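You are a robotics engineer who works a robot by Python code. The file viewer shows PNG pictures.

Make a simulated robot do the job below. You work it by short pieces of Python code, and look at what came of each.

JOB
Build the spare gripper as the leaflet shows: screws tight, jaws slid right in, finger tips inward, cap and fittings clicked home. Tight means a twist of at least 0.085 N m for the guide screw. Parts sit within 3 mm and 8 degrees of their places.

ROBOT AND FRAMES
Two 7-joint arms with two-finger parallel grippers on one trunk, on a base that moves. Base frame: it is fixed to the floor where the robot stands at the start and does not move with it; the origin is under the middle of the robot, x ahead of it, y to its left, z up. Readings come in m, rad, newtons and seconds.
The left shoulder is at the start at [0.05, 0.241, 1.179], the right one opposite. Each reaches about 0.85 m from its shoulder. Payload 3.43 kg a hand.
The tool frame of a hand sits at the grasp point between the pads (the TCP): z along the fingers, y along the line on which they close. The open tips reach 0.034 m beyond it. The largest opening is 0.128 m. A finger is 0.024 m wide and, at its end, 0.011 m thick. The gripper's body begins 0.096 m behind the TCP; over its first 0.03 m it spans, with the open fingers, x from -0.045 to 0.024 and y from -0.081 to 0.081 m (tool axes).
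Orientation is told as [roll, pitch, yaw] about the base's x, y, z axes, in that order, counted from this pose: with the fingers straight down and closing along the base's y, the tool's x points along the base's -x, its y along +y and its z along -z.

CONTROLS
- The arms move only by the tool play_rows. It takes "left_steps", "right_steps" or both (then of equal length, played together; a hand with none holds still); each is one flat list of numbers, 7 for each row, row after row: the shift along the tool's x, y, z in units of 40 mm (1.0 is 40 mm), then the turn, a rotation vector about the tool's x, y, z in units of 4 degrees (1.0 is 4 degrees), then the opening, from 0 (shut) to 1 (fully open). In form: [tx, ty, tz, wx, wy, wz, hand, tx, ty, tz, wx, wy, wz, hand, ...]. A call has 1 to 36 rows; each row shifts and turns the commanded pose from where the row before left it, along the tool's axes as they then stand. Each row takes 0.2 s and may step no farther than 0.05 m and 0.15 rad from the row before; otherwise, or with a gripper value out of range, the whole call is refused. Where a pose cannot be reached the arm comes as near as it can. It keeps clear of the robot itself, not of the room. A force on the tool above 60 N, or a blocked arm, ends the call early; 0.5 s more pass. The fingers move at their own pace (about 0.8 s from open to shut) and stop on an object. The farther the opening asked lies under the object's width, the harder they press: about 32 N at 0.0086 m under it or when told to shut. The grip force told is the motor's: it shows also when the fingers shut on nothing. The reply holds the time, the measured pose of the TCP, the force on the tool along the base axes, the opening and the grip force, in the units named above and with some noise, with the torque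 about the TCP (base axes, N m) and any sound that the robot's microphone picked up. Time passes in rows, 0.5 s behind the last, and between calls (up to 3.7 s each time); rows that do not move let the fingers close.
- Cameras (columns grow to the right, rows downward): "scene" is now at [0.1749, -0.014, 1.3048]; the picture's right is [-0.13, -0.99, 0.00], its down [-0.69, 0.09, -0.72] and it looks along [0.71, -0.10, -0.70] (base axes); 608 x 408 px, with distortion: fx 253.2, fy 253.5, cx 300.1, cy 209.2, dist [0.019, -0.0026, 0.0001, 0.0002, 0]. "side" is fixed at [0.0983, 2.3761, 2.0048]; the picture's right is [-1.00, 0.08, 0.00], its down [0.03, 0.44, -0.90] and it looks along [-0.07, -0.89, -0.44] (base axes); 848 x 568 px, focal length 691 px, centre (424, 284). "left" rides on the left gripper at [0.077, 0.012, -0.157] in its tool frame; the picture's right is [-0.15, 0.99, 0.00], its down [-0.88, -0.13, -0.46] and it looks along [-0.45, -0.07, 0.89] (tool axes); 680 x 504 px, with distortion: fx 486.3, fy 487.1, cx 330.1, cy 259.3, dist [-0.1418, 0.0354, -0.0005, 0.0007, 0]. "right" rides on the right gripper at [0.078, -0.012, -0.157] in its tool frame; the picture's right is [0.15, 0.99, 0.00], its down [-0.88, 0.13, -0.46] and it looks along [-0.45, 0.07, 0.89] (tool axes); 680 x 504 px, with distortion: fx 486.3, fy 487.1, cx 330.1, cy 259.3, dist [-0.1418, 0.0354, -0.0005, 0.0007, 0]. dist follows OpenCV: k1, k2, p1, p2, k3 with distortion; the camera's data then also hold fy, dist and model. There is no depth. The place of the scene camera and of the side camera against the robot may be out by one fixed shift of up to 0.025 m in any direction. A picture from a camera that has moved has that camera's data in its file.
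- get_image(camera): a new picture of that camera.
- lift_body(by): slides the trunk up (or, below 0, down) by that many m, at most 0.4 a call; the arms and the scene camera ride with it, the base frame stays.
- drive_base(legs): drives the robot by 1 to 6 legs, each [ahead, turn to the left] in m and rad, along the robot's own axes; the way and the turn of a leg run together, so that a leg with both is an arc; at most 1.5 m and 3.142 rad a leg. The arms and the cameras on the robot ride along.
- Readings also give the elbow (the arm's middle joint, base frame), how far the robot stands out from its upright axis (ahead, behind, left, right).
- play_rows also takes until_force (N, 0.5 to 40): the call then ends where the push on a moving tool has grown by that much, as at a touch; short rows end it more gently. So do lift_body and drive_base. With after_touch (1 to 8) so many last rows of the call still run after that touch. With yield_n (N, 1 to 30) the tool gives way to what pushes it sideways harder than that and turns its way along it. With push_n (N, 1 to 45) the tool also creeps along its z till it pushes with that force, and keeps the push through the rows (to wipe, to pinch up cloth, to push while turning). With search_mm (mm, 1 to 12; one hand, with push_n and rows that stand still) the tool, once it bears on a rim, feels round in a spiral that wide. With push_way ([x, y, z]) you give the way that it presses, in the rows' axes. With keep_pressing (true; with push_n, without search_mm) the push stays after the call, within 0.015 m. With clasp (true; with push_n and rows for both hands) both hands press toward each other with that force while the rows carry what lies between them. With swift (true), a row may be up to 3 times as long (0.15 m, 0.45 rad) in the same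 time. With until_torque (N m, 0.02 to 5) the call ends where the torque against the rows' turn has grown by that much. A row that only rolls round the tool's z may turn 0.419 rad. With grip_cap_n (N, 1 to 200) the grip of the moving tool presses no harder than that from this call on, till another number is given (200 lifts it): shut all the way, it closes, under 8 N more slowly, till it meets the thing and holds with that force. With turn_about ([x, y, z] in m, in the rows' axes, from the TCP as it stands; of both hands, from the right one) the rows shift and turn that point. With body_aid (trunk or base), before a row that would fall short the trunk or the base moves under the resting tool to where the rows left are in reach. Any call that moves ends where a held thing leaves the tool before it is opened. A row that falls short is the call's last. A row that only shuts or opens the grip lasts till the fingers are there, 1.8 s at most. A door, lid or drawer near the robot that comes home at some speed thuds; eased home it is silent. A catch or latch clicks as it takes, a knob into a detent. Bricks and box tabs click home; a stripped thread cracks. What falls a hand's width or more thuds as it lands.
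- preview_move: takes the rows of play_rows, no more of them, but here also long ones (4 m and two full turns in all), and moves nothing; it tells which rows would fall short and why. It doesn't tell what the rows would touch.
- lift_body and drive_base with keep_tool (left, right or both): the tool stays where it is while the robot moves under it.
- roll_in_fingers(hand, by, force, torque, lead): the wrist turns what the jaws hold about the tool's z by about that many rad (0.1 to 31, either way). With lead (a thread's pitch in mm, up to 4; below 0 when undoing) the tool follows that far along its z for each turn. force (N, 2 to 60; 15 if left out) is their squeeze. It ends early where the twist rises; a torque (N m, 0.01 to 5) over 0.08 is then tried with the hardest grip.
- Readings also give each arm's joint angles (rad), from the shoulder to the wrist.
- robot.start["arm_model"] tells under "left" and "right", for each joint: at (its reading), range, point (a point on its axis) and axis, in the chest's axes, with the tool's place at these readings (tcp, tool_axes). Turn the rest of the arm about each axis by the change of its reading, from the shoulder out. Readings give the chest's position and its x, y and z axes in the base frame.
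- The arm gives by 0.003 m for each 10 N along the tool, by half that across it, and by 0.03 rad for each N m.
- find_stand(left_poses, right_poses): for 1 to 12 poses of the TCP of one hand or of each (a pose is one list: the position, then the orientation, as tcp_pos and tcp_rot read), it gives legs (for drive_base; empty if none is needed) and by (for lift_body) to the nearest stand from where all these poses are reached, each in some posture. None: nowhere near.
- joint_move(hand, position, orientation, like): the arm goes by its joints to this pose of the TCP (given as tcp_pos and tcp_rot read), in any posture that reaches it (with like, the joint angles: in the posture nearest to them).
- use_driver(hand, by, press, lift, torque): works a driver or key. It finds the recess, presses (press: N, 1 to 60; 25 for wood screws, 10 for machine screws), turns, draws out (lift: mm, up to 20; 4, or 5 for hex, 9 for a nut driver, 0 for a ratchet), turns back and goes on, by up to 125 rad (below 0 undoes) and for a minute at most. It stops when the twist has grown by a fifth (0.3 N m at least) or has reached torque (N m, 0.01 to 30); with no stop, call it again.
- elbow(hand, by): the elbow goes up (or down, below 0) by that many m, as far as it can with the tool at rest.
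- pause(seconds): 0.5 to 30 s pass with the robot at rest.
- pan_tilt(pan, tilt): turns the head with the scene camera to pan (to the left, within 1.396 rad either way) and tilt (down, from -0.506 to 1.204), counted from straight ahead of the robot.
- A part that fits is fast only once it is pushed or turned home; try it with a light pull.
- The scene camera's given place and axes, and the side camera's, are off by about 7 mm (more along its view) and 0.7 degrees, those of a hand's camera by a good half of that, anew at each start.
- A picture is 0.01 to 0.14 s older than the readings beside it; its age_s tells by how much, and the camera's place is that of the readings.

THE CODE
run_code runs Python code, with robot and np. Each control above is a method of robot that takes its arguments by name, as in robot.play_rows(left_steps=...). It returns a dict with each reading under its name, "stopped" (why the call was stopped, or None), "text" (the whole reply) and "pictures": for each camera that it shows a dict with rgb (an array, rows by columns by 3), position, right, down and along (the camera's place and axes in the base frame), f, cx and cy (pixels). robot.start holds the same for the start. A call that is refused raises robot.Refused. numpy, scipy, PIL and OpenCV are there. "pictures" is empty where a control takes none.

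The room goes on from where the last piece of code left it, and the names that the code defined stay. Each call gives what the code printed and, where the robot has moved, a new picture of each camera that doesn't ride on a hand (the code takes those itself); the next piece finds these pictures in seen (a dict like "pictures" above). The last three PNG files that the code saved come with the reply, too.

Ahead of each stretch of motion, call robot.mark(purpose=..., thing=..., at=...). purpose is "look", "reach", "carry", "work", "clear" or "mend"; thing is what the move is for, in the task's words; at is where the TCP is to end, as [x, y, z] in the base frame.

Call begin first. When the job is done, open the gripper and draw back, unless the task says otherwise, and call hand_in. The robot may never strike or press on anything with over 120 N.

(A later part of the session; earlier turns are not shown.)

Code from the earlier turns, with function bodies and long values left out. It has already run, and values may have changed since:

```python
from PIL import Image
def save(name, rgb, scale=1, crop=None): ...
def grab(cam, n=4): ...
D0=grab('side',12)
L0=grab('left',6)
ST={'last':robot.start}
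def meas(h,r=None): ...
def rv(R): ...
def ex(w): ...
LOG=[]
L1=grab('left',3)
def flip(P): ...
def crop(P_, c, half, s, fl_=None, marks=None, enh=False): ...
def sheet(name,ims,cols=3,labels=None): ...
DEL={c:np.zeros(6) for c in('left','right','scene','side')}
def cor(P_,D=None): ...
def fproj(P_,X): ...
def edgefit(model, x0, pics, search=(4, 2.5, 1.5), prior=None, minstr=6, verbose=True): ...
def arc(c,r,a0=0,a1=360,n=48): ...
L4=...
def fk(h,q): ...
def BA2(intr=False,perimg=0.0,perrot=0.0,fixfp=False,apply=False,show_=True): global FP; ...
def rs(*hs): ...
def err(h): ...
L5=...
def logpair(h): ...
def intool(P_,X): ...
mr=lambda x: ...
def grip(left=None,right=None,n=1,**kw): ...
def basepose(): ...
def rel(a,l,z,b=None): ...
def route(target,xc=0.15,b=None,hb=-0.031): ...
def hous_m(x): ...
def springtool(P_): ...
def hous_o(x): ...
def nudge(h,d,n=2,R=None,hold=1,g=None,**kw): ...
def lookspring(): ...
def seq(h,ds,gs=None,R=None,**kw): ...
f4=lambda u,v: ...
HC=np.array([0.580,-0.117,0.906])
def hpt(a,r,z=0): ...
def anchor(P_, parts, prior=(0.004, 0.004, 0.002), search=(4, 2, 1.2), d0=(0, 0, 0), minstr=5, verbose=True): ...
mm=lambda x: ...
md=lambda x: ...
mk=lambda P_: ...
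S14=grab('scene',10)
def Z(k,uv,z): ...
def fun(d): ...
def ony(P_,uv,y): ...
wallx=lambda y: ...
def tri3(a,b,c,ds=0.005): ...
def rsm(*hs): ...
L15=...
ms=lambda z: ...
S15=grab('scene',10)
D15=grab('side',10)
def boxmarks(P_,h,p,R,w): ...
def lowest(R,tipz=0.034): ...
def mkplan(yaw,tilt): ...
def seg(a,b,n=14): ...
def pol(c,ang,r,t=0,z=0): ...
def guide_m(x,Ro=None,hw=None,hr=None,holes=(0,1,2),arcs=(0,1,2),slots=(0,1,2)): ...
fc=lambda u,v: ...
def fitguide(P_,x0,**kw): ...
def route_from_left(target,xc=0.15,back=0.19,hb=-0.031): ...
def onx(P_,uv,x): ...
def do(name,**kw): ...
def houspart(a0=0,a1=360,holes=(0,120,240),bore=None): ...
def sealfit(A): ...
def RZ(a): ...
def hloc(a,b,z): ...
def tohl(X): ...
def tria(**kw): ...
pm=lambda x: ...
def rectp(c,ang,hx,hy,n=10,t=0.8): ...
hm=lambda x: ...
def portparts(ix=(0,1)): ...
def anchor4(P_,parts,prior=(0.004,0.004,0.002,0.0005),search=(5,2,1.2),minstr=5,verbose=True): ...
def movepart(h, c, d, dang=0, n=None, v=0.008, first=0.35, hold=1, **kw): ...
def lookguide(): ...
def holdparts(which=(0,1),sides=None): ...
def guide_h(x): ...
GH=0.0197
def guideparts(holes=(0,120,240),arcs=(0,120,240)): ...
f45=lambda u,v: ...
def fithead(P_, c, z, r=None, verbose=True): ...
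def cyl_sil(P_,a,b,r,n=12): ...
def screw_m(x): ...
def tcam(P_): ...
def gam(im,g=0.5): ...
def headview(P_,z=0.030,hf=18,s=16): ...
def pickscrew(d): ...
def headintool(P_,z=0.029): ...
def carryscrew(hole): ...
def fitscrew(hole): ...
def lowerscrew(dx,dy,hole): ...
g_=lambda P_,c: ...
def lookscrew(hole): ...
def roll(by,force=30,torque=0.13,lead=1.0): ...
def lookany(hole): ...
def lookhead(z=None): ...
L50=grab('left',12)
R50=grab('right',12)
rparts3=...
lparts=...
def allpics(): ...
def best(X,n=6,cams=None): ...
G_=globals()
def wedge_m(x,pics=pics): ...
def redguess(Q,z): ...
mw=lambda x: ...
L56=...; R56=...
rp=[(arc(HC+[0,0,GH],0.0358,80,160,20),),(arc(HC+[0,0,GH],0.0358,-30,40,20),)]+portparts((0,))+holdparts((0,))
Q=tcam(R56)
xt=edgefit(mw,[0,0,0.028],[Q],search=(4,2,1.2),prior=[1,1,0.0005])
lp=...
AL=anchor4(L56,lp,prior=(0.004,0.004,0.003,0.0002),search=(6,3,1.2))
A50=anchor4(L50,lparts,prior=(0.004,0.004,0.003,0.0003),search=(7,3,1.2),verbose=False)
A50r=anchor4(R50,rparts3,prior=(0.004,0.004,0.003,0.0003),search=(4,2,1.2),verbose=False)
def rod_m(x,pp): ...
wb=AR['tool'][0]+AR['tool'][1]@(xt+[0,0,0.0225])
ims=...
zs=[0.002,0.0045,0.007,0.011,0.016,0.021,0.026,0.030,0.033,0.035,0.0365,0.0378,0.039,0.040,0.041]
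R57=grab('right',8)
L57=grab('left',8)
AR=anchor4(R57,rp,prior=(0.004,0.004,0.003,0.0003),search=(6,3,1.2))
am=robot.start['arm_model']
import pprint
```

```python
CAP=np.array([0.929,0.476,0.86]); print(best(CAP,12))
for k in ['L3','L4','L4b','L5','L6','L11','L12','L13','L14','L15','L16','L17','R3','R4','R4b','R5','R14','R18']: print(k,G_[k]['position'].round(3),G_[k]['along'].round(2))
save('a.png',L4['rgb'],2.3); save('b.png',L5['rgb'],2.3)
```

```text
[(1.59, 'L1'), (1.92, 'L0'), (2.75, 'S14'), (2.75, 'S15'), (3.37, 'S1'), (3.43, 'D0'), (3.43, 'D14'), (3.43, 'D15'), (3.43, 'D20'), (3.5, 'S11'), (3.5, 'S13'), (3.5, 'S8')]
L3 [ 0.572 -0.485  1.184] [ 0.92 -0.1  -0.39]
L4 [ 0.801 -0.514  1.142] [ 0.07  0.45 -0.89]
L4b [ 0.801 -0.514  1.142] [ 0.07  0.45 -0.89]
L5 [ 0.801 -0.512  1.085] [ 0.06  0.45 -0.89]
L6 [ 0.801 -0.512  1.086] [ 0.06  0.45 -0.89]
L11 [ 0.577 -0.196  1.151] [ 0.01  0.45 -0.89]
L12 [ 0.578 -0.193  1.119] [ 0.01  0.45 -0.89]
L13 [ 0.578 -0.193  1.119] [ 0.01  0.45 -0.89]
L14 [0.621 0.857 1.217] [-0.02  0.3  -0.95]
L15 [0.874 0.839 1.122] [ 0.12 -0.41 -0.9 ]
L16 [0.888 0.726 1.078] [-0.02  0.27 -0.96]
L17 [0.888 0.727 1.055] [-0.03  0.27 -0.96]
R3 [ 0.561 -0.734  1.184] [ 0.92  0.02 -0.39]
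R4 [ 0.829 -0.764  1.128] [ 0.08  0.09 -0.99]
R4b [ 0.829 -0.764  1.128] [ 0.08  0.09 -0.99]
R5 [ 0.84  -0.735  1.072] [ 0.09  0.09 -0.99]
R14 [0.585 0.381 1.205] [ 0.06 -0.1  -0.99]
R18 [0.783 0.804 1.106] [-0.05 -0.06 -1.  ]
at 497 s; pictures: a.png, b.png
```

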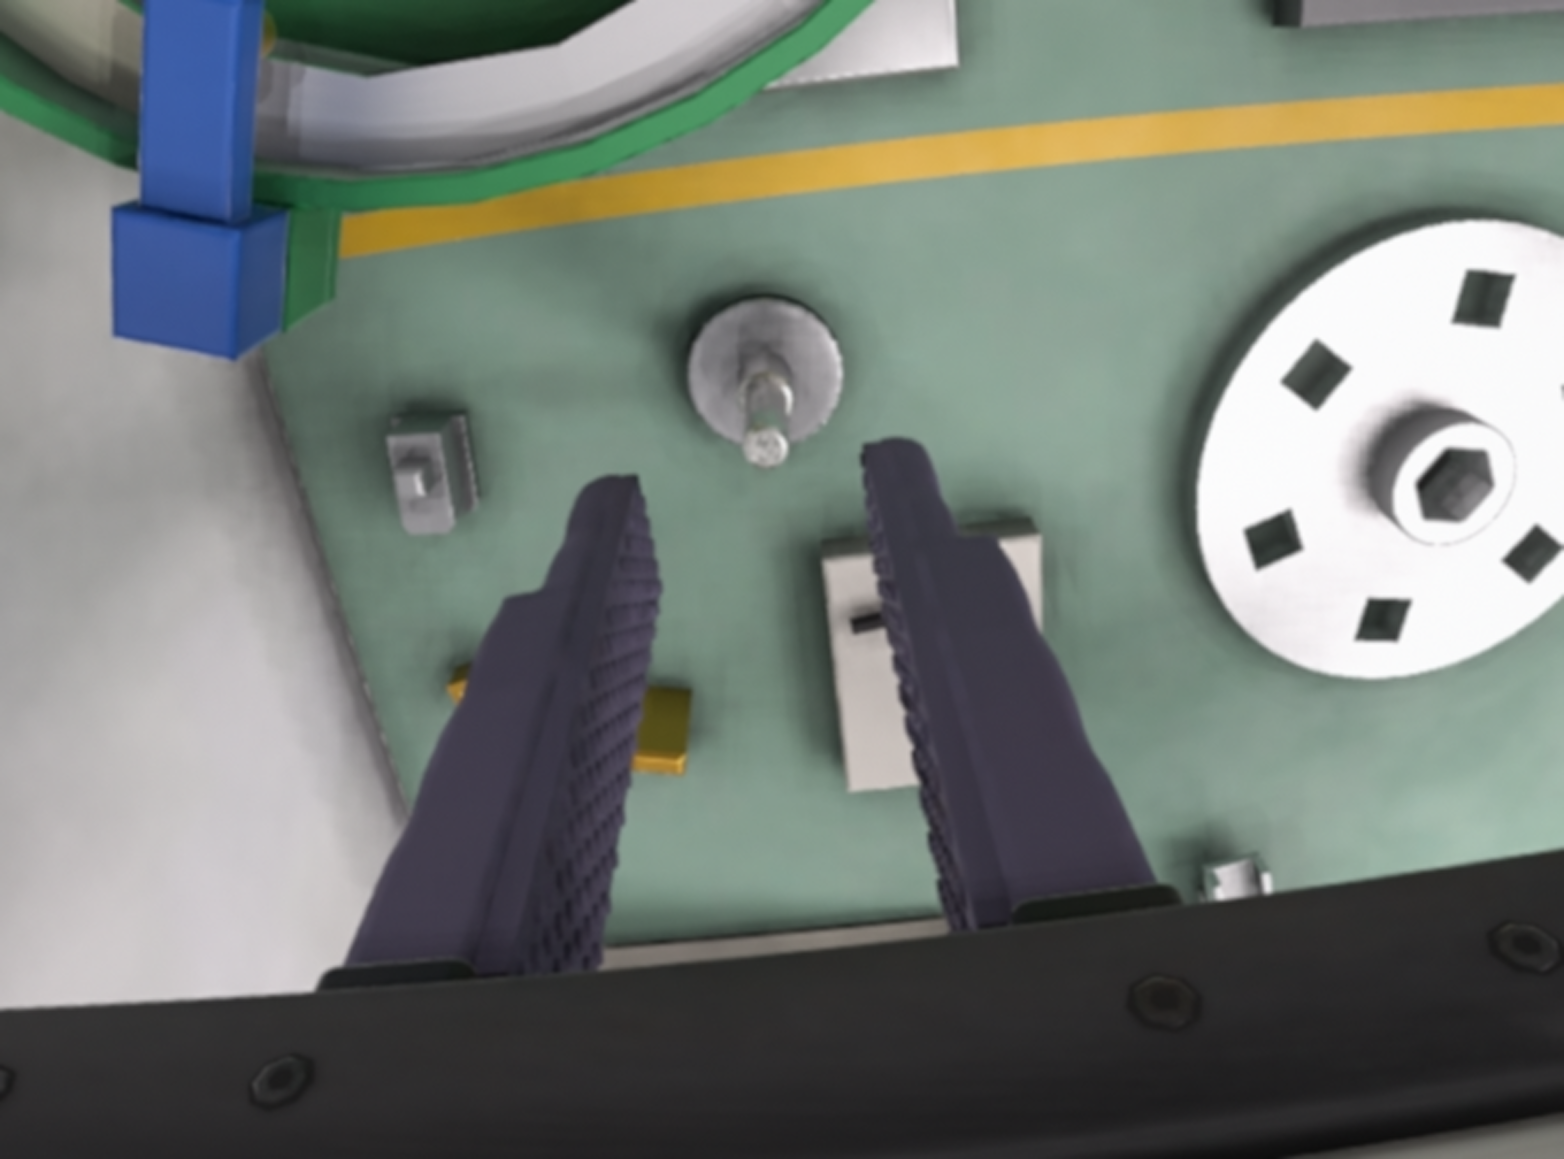

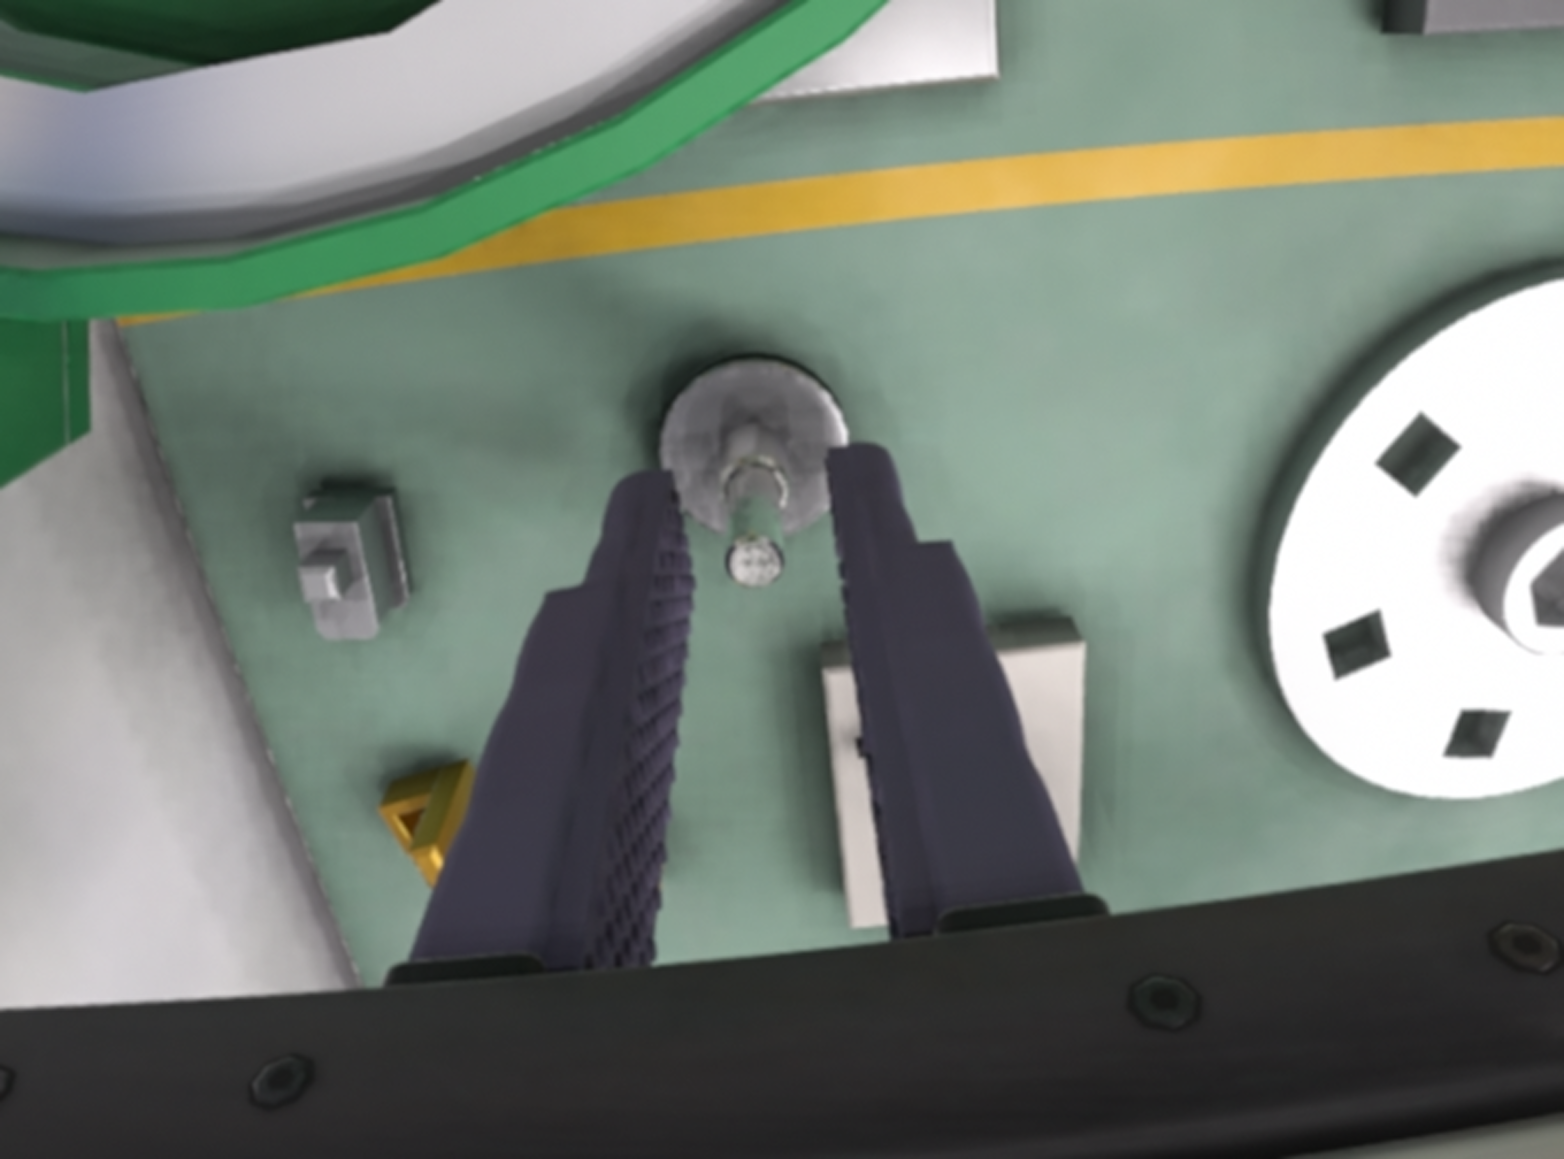

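```python
save('a.png',flip(L15),2.3)
save('b.png',S15['rgb'],2.7)
sheet('c.png',[crop(L1,fproj(cor(L1),CAP)[0],(100,100),4)[0],crop(L0,fproj(cor(L0),CAP)[0],(100,100),4)[0],crop(D15,fproj(D15,CAP+[-0.05,0.1,0.15])[0],(100,100),4)[0],crop(D0,fproj(D0,CAP+[-0.05,0.1,0.15])[0],(100,100),4)[0]],2)
print(fproj(cor(L15),CAP))
```

```text
[[320.0553  -6.7247]]
at 497 s; pictures: a.png, b.png, c.png
```

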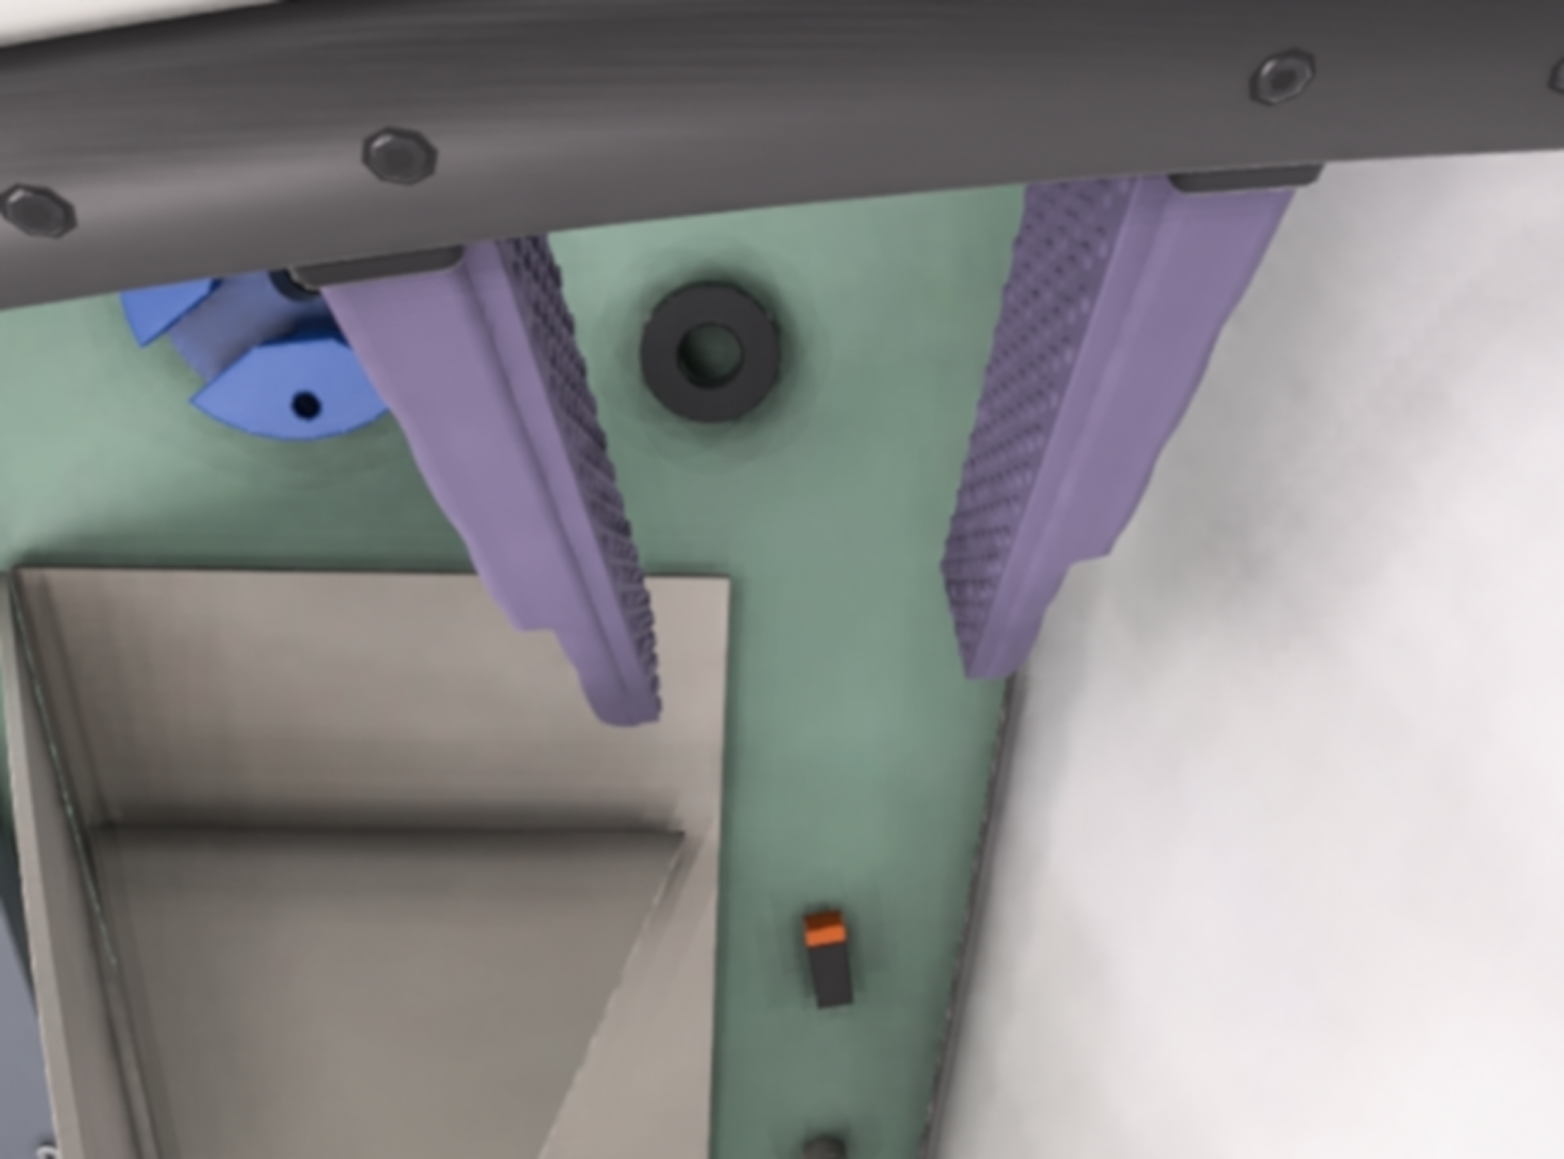

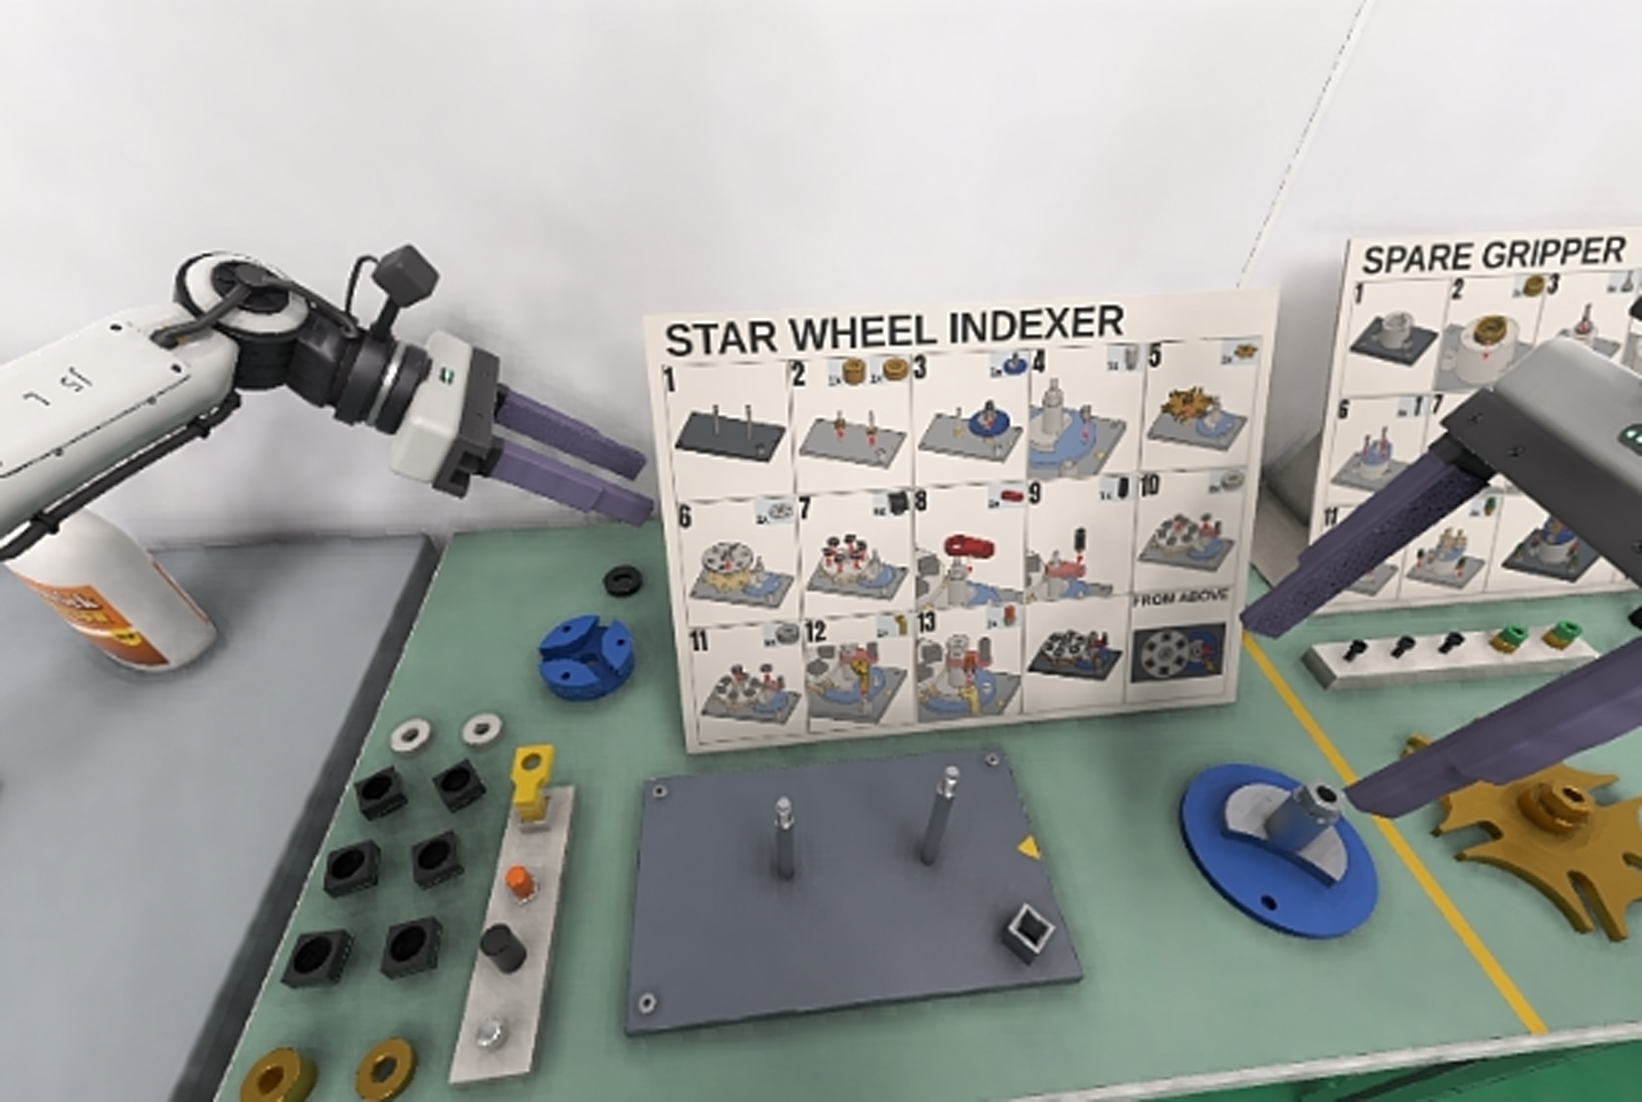

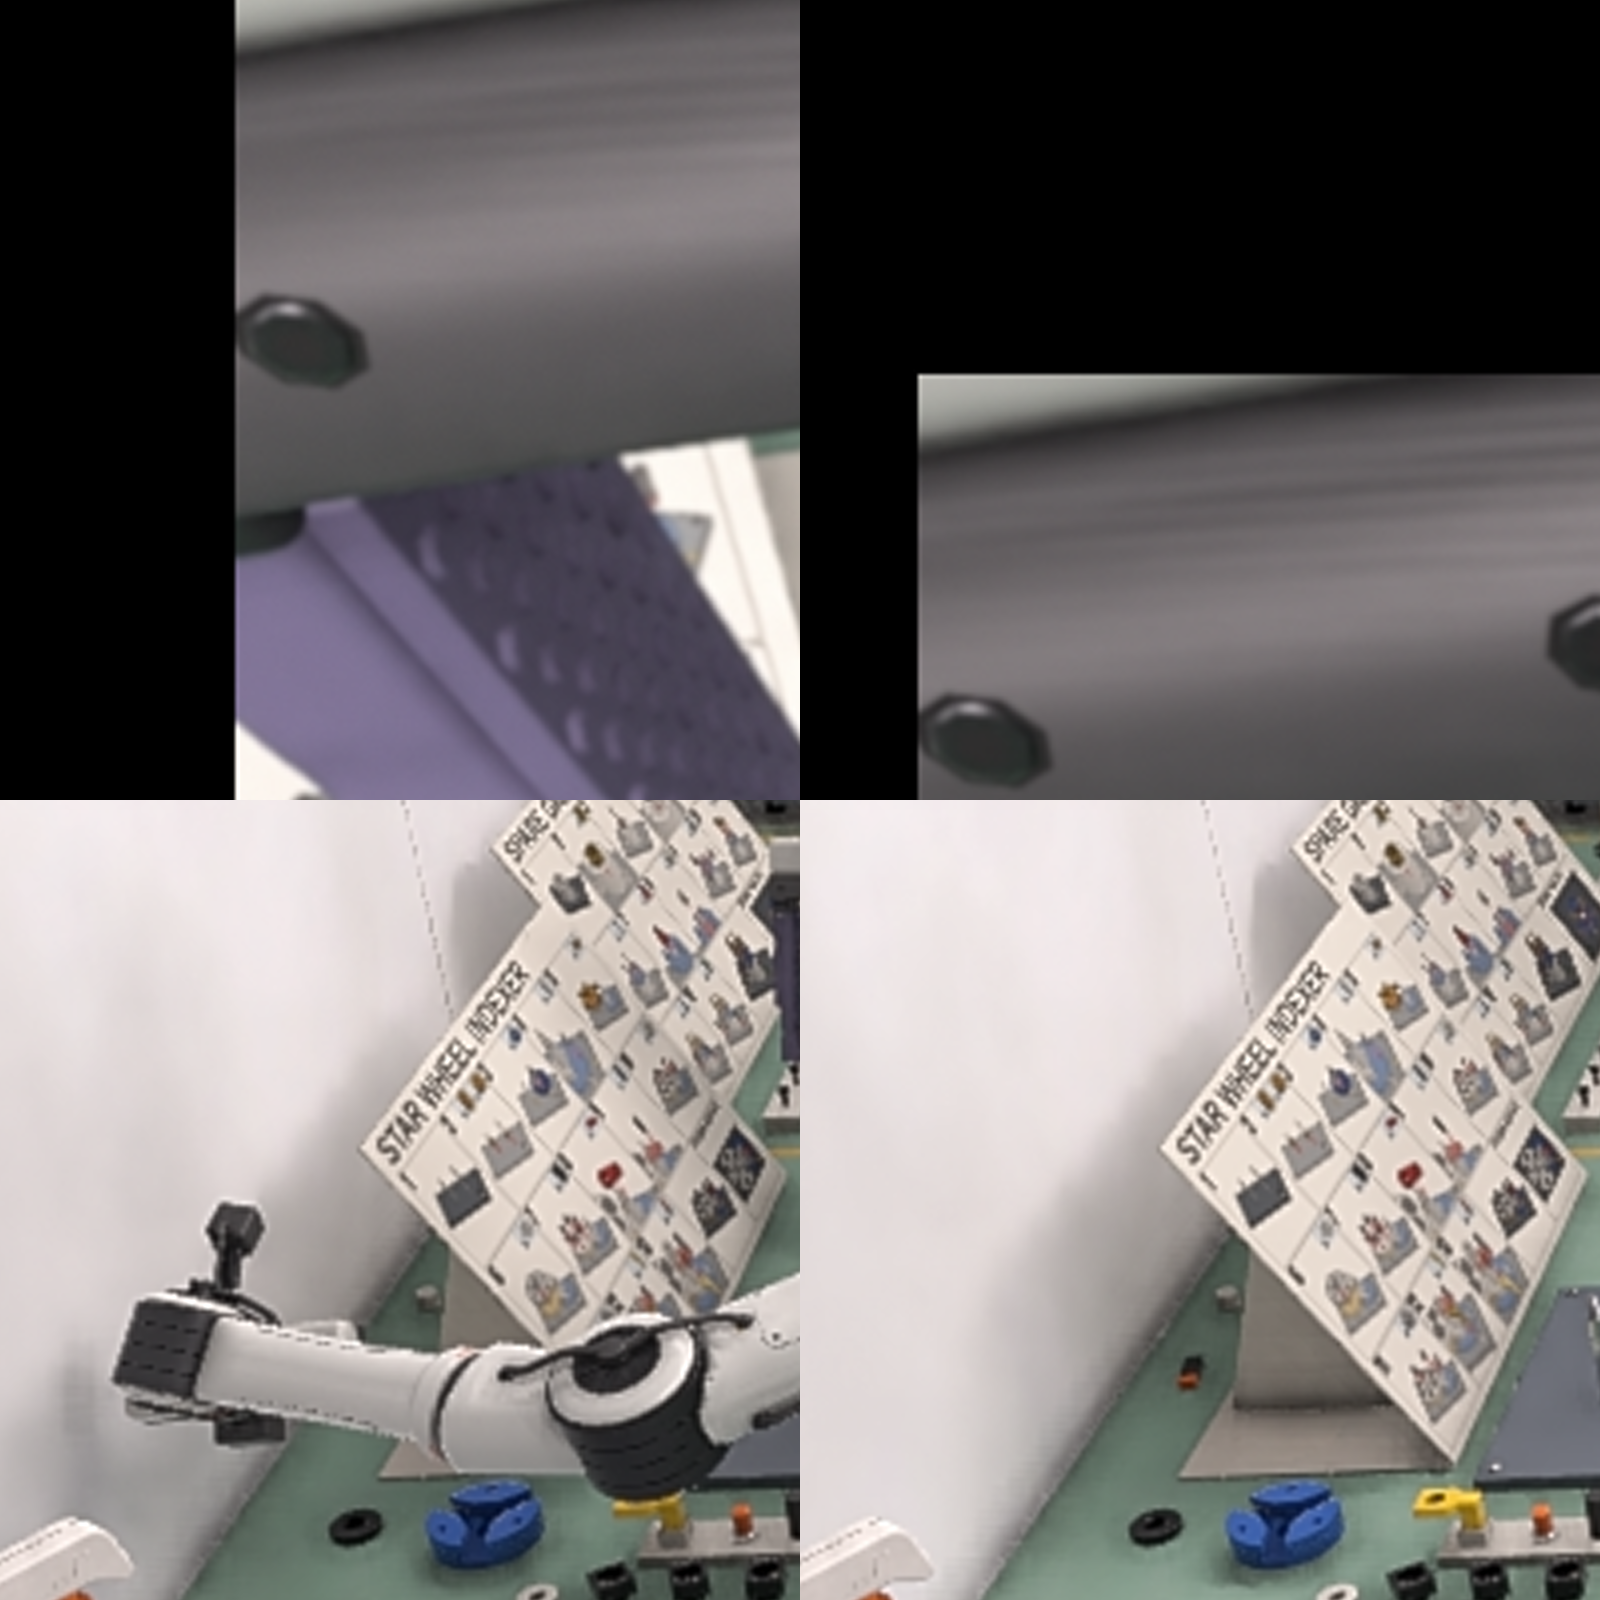

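```python
from scipy.spatial import ConvexHull
AM=robot.start['arm_model']
def fk(h,q,chest,C):
    m=AM[h]; Rr=np.eye(3); t=np.zeros(3); pts=[];axs=[];Ts=[]
    for i in range(7):
        a=np.array(m['axis'][i]); a=a/np.linalg.norm(a); p=np.array(m['point'][i]); Ri=ex(a*(q[i]-m['at'][i]))
        pts.append(Rr@p+t); axs.append(Rr@a); t=t+Rr@(p-Ri@p); Rr=Rr@Ri; Ts.append((Rr,t))
    tcp=Rr@np.array(m['tcp'])+t; Rt=Rr@np.array(m['tool_axes']).T
    W=lambda X:np.array(chest)+np.array(X)@C
    return dict(p=W(tcp),R=C.T@Rt,pts=W(pts),axs=np.array(axs)@C)
def fkr(h,r): return fk(h,r[h+'_joint angles'],r['chest position'],np.array(r['chest axes']))
r=ST['last']
for h in('left','right'):
    F=fkr(h,r); p,R=meas(h); print(h,(F['p']-p)*1e3,np.degrees(rv(F['R'].T@R)),F['pts'][3],r[h+'_elbow']); print(((F['pts']-F['p'])@F['R']).round(3))
def cylp(a,b,r,n=20):
    a=np.array(a,float);b=np.array(b,float);u=(b-a)/np.linalg.norm(b-a); v=np.cross(u,[0.3,0.5,0.81]); v/=np.linalg.norm(v); w=np.cross(u,v); t=np.linspace(0,2*np.pi,n,endpoint=False)
    ra,rb=(r,r) if np.isscalar(r) else r; c=np.cos(t)[:,None]*v+np.sin(t)[:,None]*w
    return np.r_[a+ra*c,b+rb*c]
def boxp(lo,hi): return np.array([[x,y,z] for x in(lo[0],hi[0]) for y in(lo[1],hi[1]) for z in(lo[2],hi[2])],float)
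def shapes(h,F,w,p=None,R=None):
    p=F['p'] if p is None else p; R=F['R'] if R is None else R; s=1 if h=='left' else -1; Tt=lambda X:p+np.array(X)@R.T
    S={'body':Tt(boxp((-0.024,-0.060,-0.148),(0.024,0.060,-0.096))),'motor':Tt(boxp((-0.045,-0.02,-0.148),(0,0.02,-0.096))),
       'flange':Tt(cylp((0,0,-0.148),(0,0,-0.20),0.035)),'cam':Tt(boxp((0.06,s*0.012-0.018,-0.195),(0.100,s*0.012+0.018,-0.148))),'brk':Tt(boxp((0.03,s*0.005-0.01,-0.185),(0.07,s*0.005+0.012,-0.16)))}
    for sg in(1,-1):
        y=sorted([sg*w/2,sg*(w/2+0.017)]); y2=sorted([sg*w/2,sg*(w/2+0.011)])
        S['f%d'%sg]=Tt(np.r_[boxp((-0.012,y[0],-0.096),(0.012,y[1],0.0)),boxp((-0.012,y2[0],0.033),(0.012,y2[1],0.034))])
    wc=p-R[:,2]*0.236; a6=F['axs'][5]; el=F['pts'][3]; a4=F['axs'][3]; u=(el-wc)/np.linalg.norm(el-wc)
    S['wrist']=cylp(wc-a6*0.04,wc+a6*0.04,0.038); S['fore']=cylp(wc+u*0.03,el,(0.038,0.045)); S['elbow']=cylp(el-a4*0.05,el+a4*0.05,0.048); S['upper']=cylp(el,F['pts'][1],0.048)
    return S
def hullmarks(P_,S):
    out=[]
    for X in S.values():
        q=fproj(P_,X)
        if (q<-5000).any(): continue
        v=ConvexHull(q).vertices; out.append(q[np.r_[v,v[0]]])
    return out
S57=grab('scene',12); Sc=cor(S57) if 'scene' in DEL else S57
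mk=[]
for h in('left','right'): mk+=hullmarks(Sc,shapes(h,fkr(h,r),r[h+'_gripper_width'],*meas(h)))
Image.fromarray(crop(S57,(200,140),(200,140),4.1,marks=mk)[0]).save('a.png')
```

```text
left [ 0.0724  0.3469 -0.0453] [ 0.0481  0.0142 -0.016 ] [0.6514 0.4678 1.1124] [0.6515, 0.4661, 1.1154]
[[ 0.056  0.367 -0.222]
 [ 0.018  0.352 -0.272]
 [-0.043  0.299 -0.319]
 [-0.176  0.16  -0.421]
 [-0.125  0.097 -0.365]
 [-0.     0.    -0.236]
 [-0.    -0.    -0.181]]
right [ 0.4494 -1.1011 -0.2698] [0.0682 0.0822 0.03  ] [ 0.3277 -0.2672  1.2648] [0.3269, -0.2688, 1.2626]
[[ 0.093 -0.44  -0.209]
 [ 0.04  -0.477 -0.209]
 [-0.021 -0.413 -0.239]
 [-0.152 -0.251 -0.302]
 [-0.113 -0.163 -0.285]
 [-0.    -0.    -0.236]
 [-0.    -0.    -0.181]]
at 497 s; pictures: a.png
```

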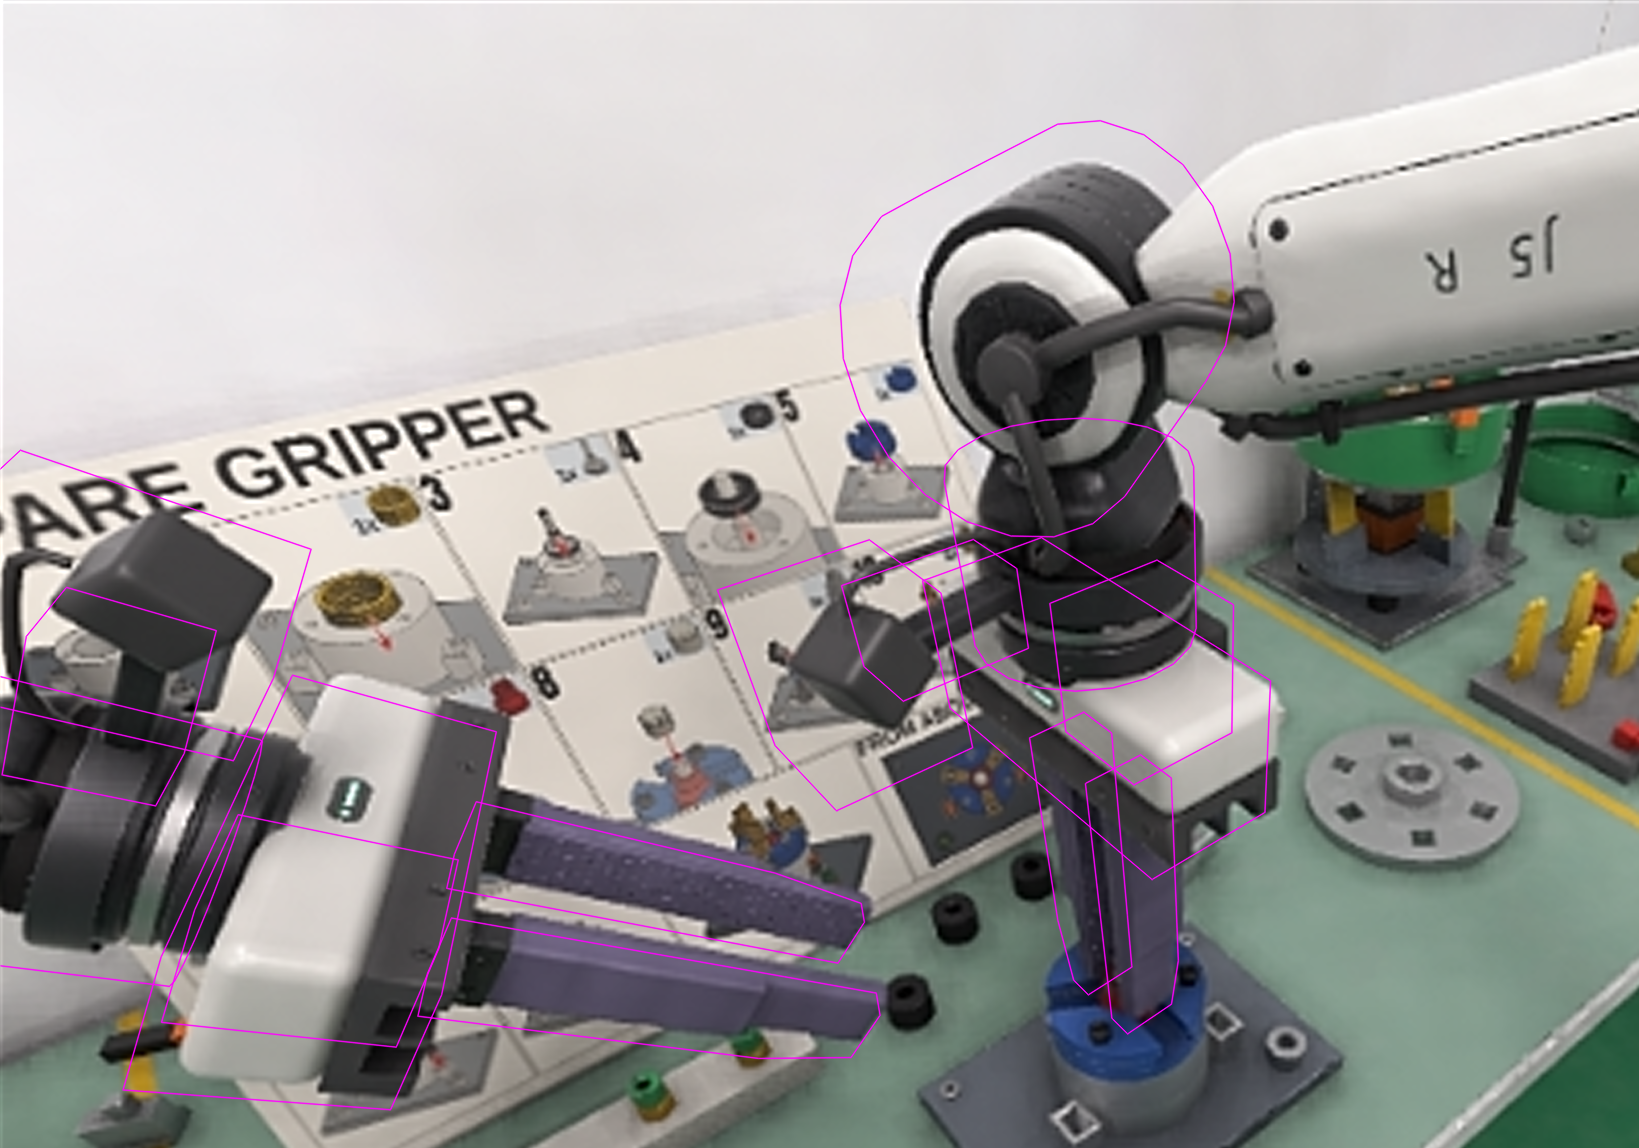

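```python
for i,l in enumerate(LOG):
    if i>0 and l.get('robot x, y, heading')!=LOG[i-1].get('robot x, y, heading') or (l.get('stopped') and 'row' not in l['stopped']):
        print(i,l.get('robot x, y, heading'),l.get('stands out'),l.get('stopped'))
print([f for f in ['find_stand'] if hasattr(robot,f)])
D57=grab('side',6)
Dc=cor(D57) if 'side' in DEL else D57
sheet('a.png',[crop(D15,(270,380),(160,185),2.6)[0],crop(D57,(270,380),(160,185),2.6)[0]],2)
save('b.png',S14['rgb'],2.7)
```

```text
1 [0.217, 0.002, -0.003] [0.515, 0.28, 0.454, 0.481] None
2 [0.2411, -0.5801, -0.04] [0.515, 0.28, 0.454, 0.481] None
3 [0.2412, -0.5801, -0.04] [0.667, 0.28, 0.427, 0.459] None
7 [0.2127, -0.0618, 0.074] [0.427, 0.28, 0.516, 0.534] stopped in leg 3: the robot was blocked (the scanner: something stands in the base's way); the commanded pose is now the measured one
16 [0.2561, 0.6767, -0.008] [0.426, 0.28, 0.582, 0.612] None
17 [0.256, 0.6767, -0.006] [0.696, 0.28, 0.434, 0.612] None
25 [0.1263, 0.0237, -1.62] [0.432, 0.28, 0.468, 0.611] stopped in leg 3: the robot was blocked (the scanner: something stands in an arm's way); the commanded pose is now the measured one
27 [0.2, 0.1549, -0.619] [0.431, 0.28, 0.467, 0.613] None
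28 [0.2003, 0.1547, -0.619] [0.524, 0.28, 0.385, 0.612] None
57 [0.2003, 0.1547, -0.619] [0.6, 0.28, 0.356, 0.519] the twist at the wrist rose to the torque asked for
64 [0.2003, 0.1547, -0.619] [0.6, 0.28, 0.345, 0.52] the twist at the wrist rose to the torque asked for
['find_stand']
at 497 s; pictures: a.png, b.png
```

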